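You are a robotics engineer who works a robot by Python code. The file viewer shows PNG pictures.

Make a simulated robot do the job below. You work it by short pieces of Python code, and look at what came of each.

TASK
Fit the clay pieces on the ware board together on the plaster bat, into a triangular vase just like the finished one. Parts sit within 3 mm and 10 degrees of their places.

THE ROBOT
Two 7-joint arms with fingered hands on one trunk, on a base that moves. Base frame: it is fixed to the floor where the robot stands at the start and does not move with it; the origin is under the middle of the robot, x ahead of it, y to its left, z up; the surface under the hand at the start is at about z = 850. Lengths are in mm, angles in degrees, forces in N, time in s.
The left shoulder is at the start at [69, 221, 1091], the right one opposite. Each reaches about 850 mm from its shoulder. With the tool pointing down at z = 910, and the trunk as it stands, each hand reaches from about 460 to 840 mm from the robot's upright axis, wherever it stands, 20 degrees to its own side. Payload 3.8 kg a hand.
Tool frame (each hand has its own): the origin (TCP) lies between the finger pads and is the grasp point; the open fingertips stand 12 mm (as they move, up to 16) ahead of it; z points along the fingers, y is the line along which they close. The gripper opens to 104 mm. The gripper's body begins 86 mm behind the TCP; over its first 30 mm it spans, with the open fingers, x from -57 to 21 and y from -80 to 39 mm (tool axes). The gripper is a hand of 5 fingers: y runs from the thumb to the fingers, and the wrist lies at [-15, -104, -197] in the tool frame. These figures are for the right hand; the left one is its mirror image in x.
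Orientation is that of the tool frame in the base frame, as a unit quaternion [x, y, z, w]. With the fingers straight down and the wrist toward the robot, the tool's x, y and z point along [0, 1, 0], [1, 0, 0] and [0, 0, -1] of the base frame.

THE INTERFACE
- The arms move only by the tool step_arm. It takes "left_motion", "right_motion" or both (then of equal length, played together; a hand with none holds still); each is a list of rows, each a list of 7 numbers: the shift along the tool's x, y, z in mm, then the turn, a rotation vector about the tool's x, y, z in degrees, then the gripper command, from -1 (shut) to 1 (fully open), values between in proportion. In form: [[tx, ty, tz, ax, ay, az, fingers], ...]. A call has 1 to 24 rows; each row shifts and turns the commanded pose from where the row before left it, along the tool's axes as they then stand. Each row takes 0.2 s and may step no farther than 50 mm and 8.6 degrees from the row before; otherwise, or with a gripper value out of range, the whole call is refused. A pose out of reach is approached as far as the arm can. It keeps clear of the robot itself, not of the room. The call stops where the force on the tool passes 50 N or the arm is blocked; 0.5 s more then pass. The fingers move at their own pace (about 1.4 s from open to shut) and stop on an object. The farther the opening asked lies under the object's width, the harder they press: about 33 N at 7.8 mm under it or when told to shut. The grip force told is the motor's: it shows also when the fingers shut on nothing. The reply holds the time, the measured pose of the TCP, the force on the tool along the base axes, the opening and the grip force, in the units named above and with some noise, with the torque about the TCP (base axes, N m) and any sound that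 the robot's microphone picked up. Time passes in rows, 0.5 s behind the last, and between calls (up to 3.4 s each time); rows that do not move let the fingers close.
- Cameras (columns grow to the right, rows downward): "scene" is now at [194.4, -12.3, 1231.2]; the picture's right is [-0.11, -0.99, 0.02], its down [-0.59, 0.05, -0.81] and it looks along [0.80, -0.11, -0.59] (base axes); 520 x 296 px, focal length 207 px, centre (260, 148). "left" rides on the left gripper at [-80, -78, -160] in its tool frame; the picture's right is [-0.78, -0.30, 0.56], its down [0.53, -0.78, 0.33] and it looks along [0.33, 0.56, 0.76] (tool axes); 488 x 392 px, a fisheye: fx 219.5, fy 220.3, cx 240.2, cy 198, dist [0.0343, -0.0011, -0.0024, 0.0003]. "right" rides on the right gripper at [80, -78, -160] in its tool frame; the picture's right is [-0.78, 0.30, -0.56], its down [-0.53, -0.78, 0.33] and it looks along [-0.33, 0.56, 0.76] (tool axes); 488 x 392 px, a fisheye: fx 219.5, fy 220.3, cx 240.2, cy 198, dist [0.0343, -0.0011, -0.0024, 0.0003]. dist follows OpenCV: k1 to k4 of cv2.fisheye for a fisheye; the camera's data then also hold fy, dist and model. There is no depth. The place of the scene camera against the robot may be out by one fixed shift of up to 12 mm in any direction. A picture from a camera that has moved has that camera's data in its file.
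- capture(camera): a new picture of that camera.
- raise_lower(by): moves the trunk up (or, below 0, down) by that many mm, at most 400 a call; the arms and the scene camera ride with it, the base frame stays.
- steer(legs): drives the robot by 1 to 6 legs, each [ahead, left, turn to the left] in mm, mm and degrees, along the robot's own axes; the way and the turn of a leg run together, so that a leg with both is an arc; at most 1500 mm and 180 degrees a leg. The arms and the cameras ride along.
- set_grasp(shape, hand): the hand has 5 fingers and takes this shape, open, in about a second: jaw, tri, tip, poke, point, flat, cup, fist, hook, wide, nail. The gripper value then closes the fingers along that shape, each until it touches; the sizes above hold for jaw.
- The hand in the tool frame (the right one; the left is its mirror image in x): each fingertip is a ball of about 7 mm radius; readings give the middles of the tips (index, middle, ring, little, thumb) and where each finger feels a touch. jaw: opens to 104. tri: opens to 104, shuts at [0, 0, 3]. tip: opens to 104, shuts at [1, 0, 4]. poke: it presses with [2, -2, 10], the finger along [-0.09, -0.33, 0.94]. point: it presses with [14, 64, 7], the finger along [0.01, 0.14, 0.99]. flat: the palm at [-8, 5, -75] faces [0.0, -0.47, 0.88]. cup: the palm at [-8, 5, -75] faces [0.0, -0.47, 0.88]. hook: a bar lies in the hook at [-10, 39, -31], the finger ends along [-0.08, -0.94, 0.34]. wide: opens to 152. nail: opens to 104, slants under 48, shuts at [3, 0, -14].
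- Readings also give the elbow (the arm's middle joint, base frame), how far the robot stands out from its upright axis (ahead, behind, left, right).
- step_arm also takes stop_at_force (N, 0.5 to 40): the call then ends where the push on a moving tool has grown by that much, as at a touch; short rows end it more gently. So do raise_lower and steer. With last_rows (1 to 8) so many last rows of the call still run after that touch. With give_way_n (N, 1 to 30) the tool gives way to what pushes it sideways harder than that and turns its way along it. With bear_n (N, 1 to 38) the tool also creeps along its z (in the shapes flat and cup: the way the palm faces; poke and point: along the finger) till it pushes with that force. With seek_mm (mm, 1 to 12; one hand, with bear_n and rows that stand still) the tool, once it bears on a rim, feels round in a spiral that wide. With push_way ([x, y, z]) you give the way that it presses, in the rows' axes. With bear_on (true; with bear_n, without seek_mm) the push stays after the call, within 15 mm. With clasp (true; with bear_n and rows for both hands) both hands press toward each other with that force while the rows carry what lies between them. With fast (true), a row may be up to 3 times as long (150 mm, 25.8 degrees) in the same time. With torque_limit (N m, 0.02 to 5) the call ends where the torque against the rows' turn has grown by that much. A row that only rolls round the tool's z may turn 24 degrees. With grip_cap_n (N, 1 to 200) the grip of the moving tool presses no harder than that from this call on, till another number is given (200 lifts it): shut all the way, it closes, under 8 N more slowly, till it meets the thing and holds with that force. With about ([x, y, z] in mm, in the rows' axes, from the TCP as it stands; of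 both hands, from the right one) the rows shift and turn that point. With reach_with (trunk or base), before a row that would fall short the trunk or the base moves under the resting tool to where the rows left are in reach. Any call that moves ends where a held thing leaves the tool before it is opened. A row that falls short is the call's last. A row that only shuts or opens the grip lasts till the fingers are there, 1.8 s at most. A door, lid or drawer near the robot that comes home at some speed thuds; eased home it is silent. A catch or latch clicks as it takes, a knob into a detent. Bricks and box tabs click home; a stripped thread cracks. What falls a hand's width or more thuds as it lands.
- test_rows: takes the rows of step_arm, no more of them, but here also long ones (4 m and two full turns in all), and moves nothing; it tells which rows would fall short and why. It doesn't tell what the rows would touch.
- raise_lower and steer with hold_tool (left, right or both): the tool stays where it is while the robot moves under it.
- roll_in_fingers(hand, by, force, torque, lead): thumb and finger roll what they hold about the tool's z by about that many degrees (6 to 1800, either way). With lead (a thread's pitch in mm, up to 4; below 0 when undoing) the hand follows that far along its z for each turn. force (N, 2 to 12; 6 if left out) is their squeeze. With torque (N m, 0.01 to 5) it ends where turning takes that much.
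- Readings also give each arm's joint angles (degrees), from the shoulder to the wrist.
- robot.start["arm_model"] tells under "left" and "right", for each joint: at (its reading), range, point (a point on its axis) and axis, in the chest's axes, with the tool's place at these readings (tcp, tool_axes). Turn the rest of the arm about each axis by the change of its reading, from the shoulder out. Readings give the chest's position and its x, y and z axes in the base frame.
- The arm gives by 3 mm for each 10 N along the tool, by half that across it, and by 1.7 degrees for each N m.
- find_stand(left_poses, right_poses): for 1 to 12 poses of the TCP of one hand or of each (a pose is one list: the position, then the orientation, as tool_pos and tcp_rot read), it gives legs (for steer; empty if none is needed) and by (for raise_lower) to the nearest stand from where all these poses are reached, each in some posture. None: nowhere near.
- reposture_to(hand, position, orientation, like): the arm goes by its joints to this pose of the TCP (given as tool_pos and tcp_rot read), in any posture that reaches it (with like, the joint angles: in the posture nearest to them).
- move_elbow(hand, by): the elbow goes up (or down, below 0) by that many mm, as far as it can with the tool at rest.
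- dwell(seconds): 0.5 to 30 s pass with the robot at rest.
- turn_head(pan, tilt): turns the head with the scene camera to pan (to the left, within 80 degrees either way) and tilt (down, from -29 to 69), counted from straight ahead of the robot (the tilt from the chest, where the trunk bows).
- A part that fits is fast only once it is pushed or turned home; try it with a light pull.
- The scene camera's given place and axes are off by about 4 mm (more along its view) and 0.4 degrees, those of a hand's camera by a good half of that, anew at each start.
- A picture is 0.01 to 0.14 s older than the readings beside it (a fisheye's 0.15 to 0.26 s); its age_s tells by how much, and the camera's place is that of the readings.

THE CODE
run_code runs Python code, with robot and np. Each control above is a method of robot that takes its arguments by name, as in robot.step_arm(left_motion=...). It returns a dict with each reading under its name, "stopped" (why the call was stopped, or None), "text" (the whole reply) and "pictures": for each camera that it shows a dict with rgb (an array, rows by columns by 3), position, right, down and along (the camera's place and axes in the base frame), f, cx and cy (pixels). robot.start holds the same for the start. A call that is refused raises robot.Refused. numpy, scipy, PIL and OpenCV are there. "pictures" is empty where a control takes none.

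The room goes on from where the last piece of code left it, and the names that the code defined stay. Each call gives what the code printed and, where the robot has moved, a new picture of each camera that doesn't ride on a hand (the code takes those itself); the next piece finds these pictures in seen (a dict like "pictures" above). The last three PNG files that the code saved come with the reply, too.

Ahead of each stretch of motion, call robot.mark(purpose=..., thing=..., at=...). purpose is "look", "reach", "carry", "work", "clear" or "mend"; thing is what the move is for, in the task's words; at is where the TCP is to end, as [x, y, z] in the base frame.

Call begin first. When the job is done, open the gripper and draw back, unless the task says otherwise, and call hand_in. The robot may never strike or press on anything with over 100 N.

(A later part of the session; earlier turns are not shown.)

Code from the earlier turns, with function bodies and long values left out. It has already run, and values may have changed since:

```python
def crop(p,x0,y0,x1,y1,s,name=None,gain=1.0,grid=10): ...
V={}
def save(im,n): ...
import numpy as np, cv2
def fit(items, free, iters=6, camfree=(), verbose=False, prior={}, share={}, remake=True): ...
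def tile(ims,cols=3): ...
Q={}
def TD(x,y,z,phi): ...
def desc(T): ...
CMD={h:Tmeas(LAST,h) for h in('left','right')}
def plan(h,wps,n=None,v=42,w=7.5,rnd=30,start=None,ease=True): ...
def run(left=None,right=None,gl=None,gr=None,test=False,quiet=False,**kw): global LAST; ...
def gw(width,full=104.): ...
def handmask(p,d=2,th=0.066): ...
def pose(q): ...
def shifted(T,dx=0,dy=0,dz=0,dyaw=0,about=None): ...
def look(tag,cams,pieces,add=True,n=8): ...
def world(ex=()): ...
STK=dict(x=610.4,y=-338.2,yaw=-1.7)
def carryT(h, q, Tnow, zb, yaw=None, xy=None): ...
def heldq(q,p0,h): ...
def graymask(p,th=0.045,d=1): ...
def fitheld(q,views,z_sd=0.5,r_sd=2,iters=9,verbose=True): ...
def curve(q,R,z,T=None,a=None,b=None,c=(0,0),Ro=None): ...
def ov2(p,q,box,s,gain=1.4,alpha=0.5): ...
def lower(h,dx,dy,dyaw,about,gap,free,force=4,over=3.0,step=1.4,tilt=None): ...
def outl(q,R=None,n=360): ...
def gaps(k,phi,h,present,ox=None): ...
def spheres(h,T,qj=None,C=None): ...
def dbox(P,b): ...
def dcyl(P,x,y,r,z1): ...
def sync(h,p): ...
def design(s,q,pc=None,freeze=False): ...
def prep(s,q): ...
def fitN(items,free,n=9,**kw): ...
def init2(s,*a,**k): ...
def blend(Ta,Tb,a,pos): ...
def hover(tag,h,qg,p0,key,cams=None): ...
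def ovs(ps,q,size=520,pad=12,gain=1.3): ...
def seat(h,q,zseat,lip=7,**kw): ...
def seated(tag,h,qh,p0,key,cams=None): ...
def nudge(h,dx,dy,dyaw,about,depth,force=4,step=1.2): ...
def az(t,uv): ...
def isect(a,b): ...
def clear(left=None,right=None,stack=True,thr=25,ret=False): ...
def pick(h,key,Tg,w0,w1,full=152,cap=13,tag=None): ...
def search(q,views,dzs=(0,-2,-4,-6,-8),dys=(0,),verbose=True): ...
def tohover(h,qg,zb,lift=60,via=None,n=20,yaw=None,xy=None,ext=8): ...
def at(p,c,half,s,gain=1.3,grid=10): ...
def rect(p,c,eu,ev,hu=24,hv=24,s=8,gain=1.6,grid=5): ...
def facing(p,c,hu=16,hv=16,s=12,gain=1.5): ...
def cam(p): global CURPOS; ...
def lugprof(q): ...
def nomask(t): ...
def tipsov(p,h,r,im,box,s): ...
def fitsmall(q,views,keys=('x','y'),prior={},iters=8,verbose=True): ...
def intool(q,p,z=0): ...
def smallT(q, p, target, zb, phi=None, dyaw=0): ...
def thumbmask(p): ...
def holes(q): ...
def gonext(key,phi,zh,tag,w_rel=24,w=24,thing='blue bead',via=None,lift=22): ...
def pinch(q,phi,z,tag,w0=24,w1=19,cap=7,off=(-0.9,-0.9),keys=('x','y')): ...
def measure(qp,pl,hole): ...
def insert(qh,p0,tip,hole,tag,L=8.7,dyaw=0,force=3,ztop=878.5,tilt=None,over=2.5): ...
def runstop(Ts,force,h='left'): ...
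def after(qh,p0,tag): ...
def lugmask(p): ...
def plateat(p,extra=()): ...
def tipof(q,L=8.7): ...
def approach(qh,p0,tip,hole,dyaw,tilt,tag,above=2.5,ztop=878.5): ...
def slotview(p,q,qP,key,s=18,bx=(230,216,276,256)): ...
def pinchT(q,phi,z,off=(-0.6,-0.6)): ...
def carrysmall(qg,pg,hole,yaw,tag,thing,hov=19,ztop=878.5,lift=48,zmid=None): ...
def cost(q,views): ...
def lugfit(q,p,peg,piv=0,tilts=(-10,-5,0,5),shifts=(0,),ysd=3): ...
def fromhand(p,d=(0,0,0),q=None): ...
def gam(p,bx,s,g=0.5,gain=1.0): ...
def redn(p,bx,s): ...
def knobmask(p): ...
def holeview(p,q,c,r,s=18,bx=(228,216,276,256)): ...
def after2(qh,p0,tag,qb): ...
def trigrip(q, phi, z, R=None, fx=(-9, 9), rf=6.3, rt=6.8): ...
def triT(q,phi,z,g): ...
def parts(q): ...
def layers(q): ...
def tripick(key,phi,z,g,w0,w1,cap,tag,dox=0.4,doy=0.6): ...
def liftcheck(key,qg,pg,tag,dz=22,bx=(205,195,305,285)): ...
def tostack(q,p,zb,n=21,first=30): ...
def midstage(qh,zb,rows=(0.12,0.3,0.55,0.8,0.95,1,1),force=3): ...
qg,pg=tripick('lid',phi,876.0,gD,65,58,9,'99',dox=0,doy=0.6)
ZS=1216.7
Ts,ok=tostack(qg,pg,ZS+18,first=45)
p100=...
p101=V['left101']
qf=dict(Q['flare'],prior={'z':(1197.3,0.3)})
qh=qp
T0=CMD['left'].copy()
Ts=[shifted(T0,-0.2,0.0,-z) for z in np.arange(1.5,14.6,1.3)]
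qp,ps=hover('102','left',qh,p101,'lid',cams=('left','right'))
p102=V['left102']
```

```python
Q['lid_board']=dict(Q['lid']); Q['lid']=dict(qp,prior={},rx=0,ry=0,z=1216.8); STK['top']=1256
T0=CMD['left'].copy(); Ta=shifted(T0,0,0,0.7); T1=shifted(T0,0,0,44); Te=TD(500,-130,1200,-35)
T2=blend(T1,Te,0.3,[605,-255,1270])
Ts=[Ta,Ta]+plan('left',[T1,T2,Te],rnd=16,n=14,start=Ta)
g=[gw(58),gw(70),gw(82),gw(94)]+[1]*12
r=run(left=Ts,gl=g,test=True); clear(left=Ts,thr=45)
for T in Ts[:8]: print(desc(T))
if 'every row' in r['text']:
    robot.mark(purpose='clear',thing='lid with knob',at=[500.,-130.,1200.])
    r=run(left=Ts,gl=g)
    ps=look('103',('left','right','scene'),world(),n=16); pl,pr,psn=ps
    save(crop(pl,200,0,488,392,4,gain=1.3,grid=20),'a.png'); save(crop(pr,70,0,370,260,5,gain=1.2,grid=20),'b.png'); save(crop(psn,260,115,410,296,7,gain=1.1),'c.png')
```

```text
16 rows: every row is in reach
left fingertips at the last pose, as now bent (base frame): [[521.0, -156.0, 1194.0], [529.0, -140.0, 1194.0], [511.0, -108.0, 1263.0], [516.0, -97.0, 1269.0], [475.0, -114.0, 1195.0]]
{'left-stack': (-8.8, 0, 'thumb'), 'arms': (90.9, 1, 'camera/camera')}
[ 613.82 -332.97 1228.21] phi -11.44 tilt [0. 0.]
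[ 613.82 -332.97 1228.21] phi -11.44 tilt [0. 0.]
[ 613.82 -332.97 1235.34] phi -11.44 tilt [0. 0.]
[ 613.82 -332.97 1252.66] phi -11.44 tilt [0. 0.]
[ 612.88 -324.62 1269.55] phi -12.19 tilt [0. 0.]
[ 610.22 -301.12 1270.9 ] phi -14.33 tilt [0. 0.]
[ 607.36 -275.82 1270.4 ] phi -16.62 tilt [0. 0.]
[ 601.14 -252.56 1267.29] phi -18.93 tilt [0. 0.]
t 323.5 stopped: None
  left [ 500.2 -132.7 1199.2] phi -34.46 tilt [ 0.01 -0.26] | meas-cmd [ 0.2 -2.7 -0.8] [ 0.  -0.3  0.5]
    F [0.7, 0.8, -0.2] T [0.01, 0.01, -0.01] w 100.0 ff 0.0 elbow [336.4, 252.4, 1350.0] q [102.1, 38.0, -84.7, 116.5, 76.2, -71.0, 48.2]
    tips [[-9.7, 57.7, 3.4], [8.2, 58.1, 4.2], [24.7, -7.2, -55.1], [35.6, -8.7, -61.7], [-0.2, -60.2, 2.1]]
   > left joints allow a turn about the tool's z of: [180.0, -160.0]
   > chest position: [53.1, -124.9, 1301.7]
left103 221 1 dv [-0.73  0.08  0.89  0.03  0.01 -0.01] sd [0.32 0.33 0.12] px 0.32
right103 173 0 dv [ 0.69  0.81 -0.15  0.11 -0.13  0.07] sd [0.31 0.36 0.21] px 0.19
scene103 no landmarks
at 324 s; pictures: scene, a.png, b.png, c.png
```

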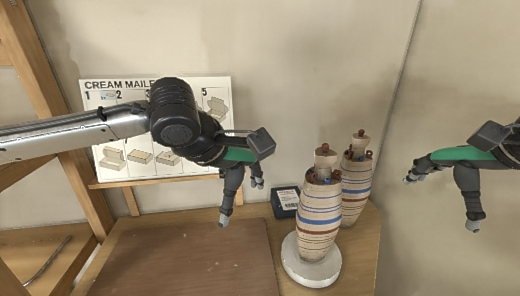

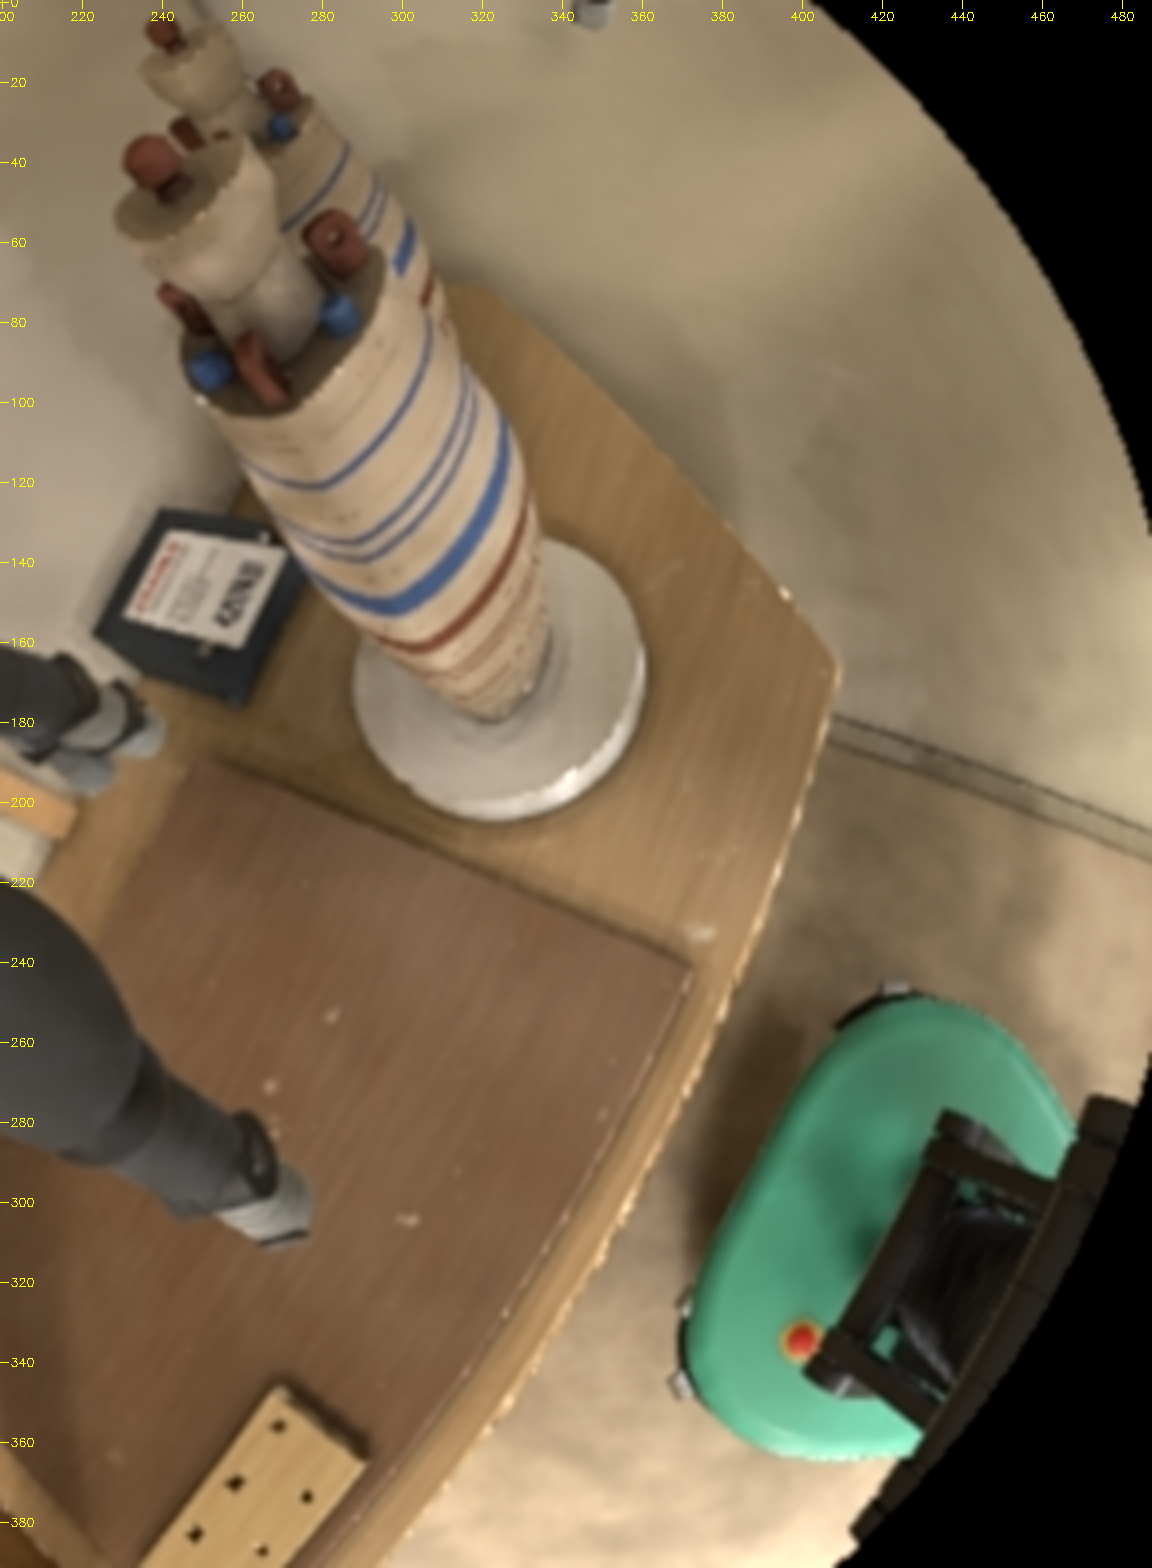

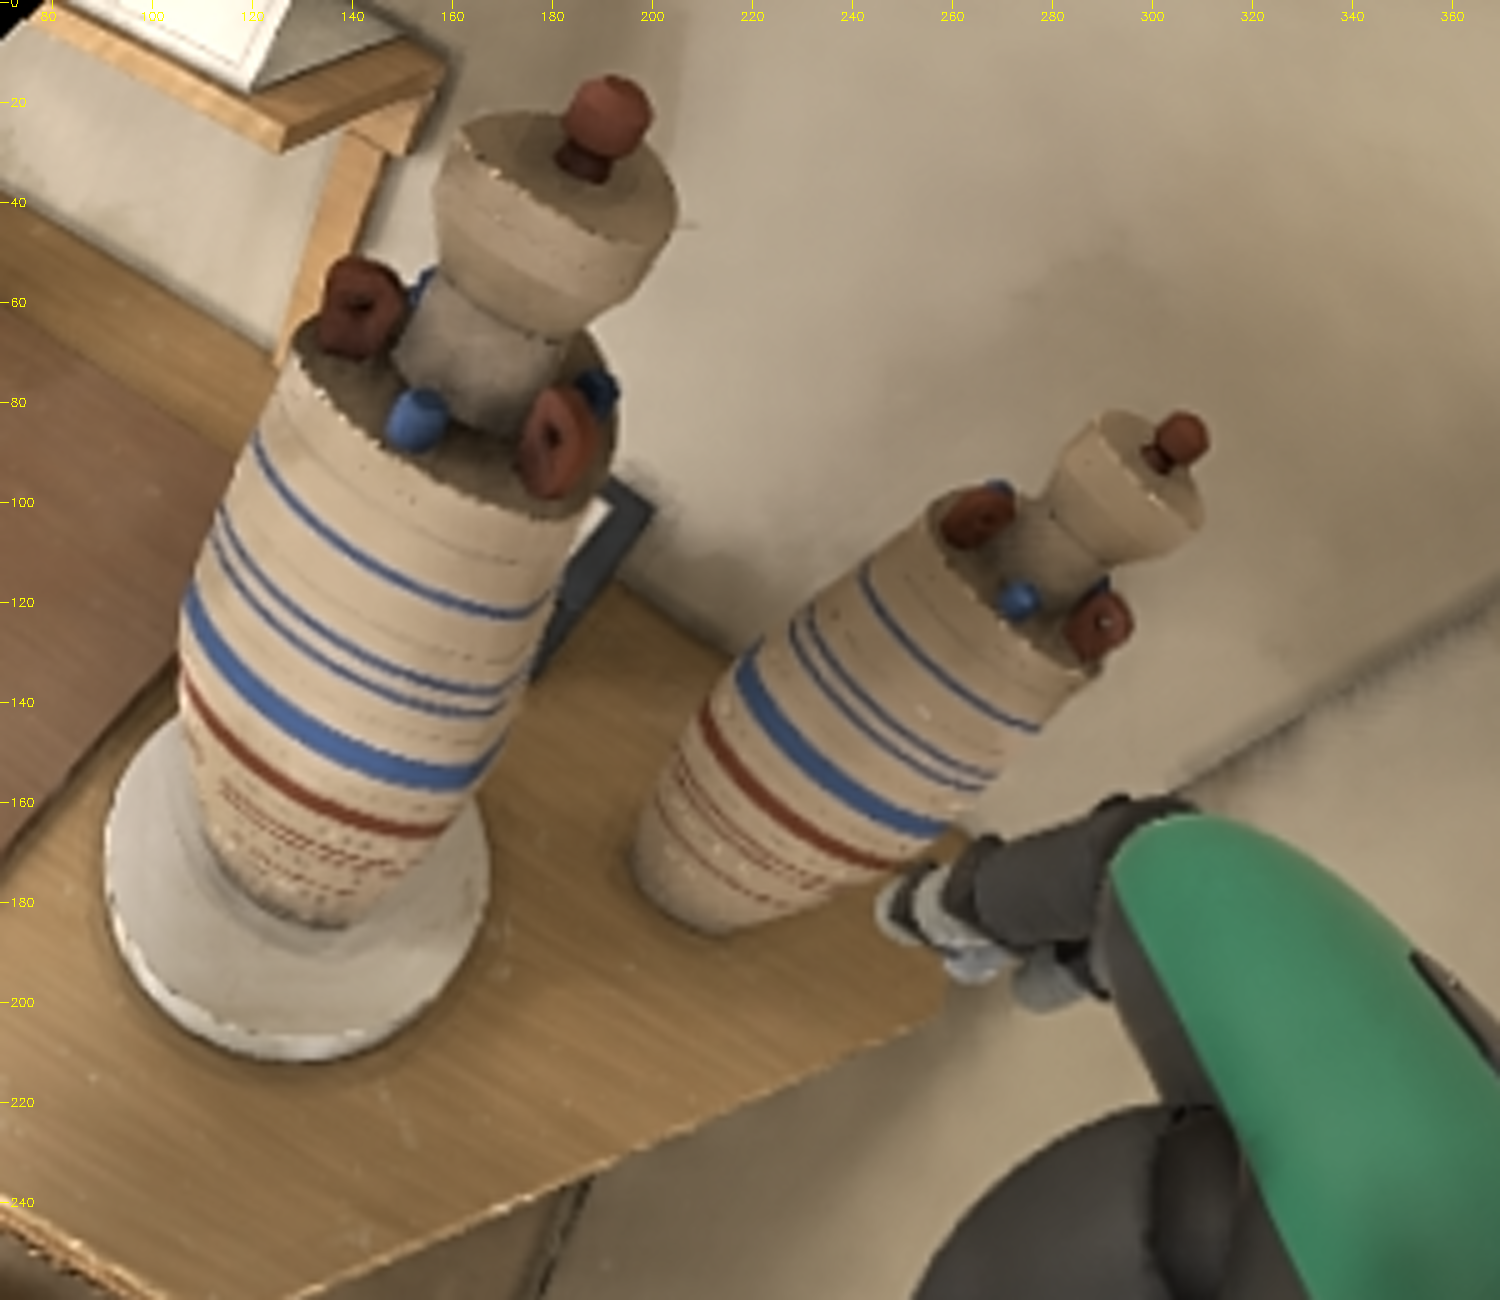

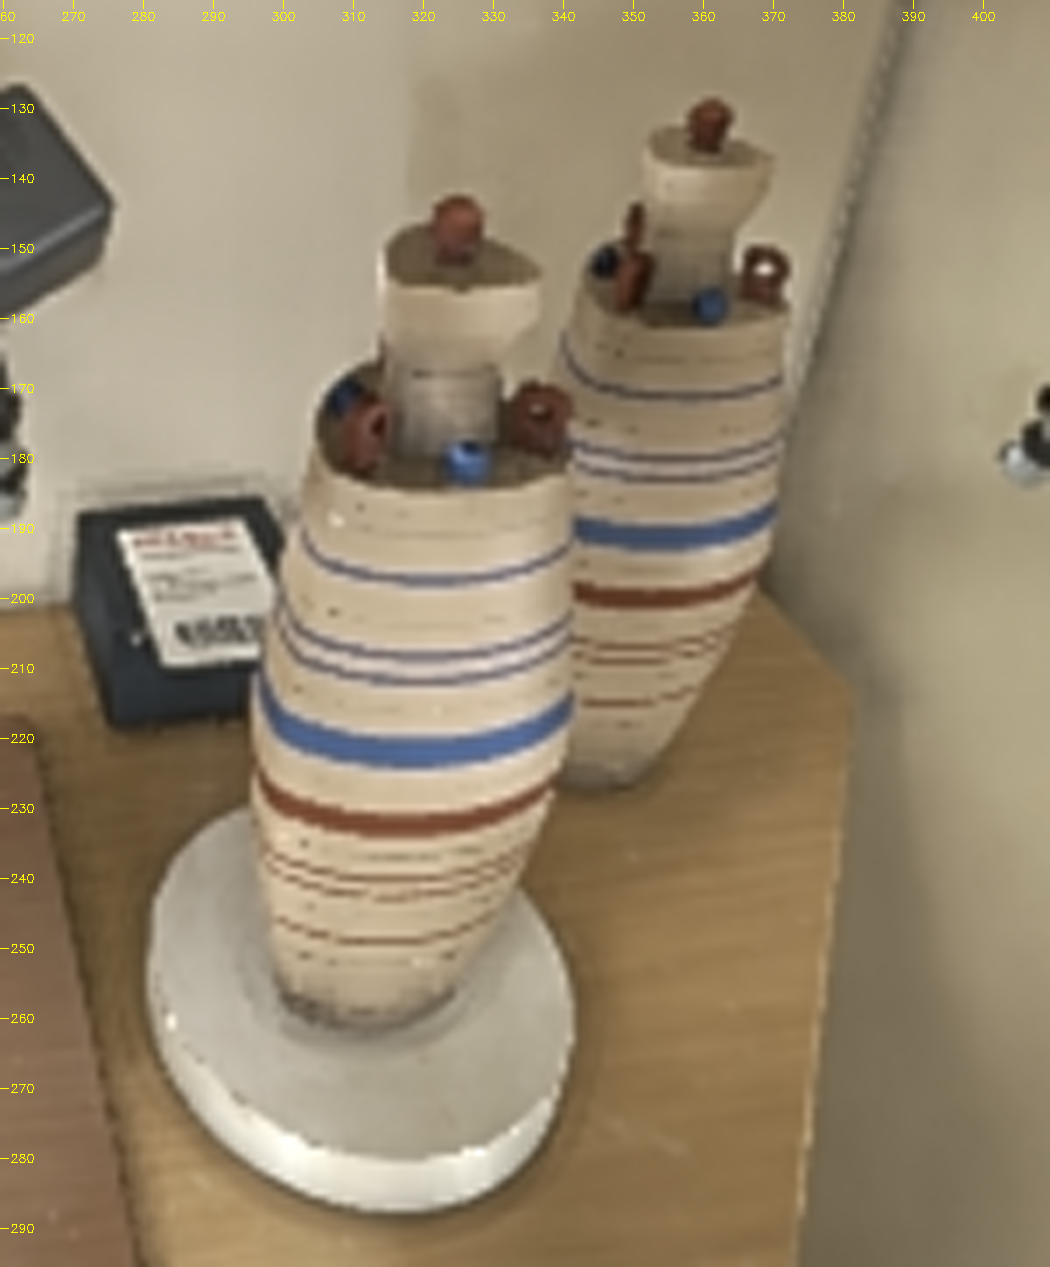

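```python
from PIL import Image
import numpy as np
outs={}
for cam in ('scene','left','right'):
    r=robot.capture(camera=cam)
    p=r['pictures'][cam]
    outs[cam]=p
    im=Image.fromarray(np.asarray(p['rgb']).astype('uint8'))
    im=im.resize((im.width*2,im.height*2),Image.LANCZOS)
    im.save(f'final_{cam}.png')
print(r['text'][:1500])
```

```text
taken
at 324 s; pictures: final_scene.png, final_left.png, final_right.png
```

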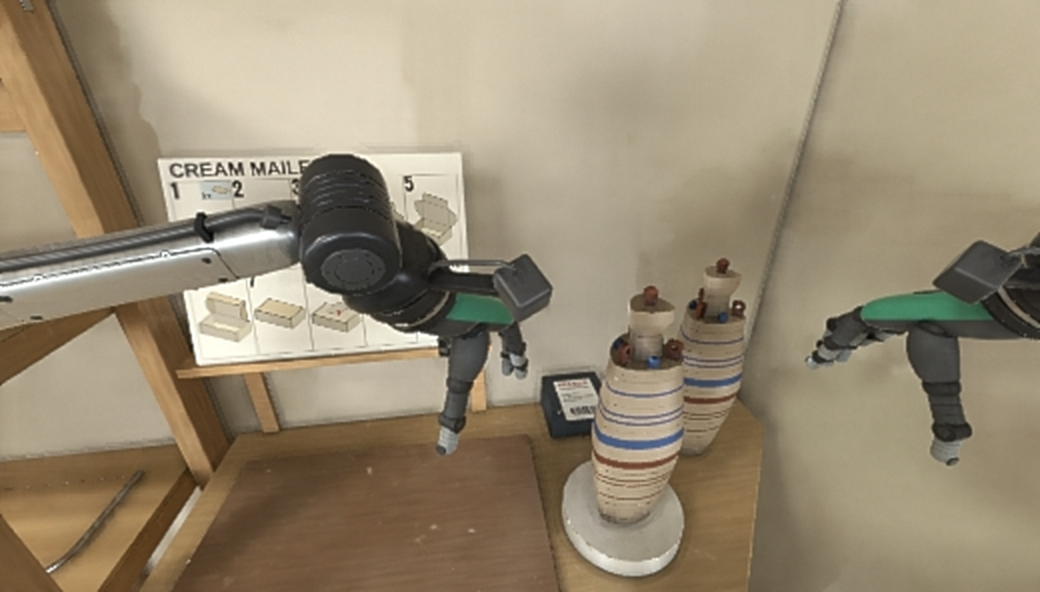

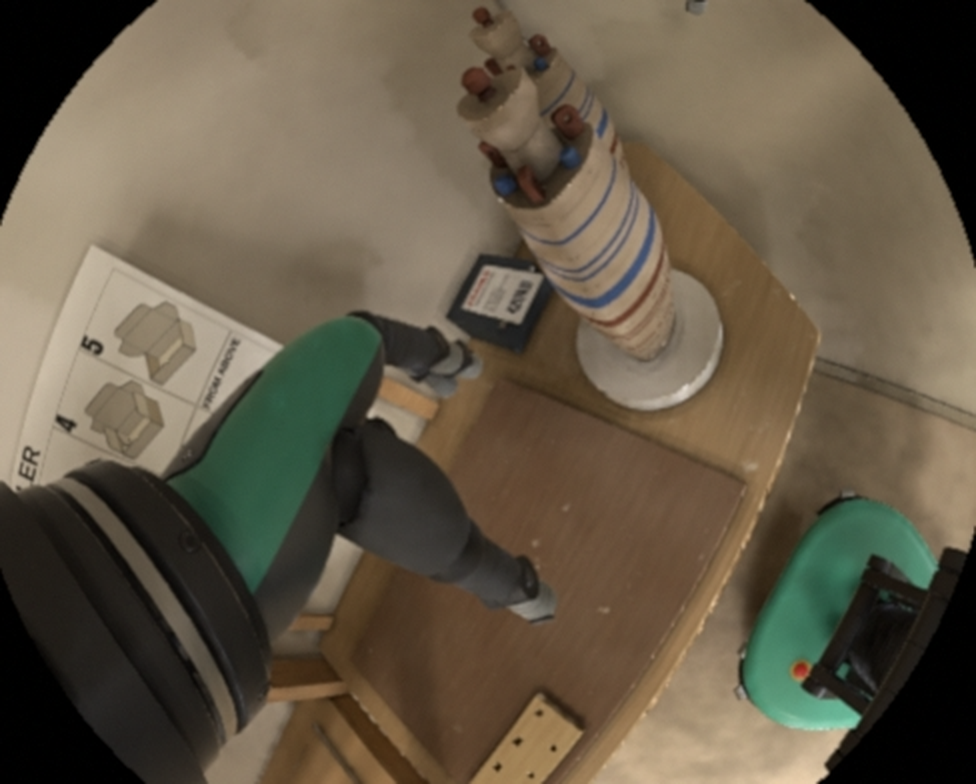

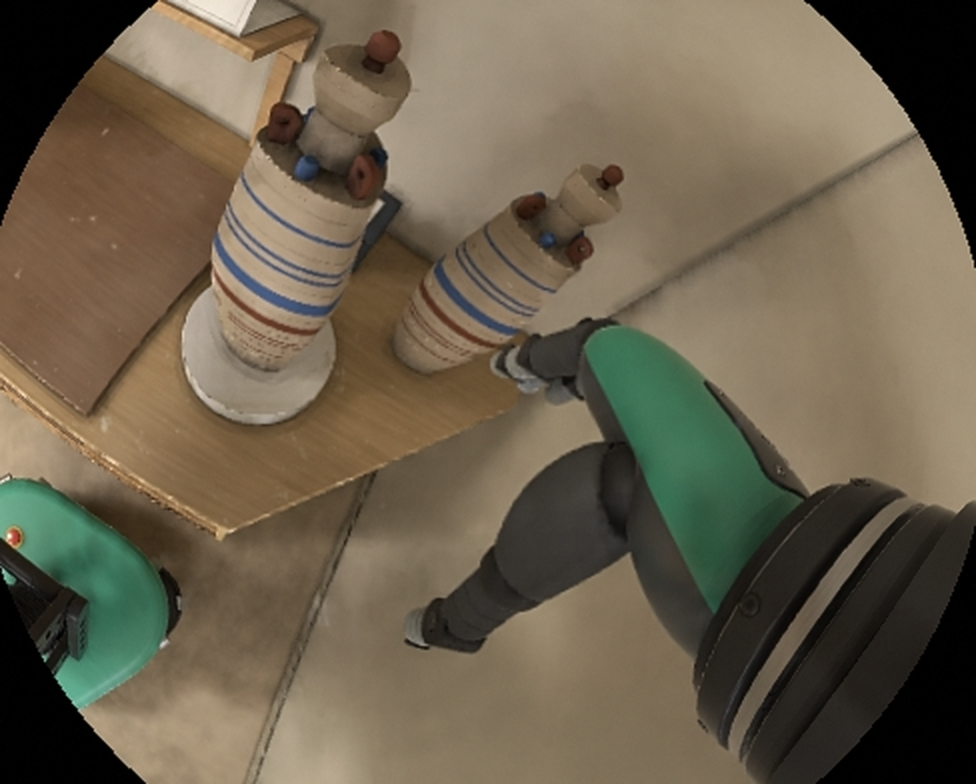

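Request:
hand_in()

```text
Handed in.
```

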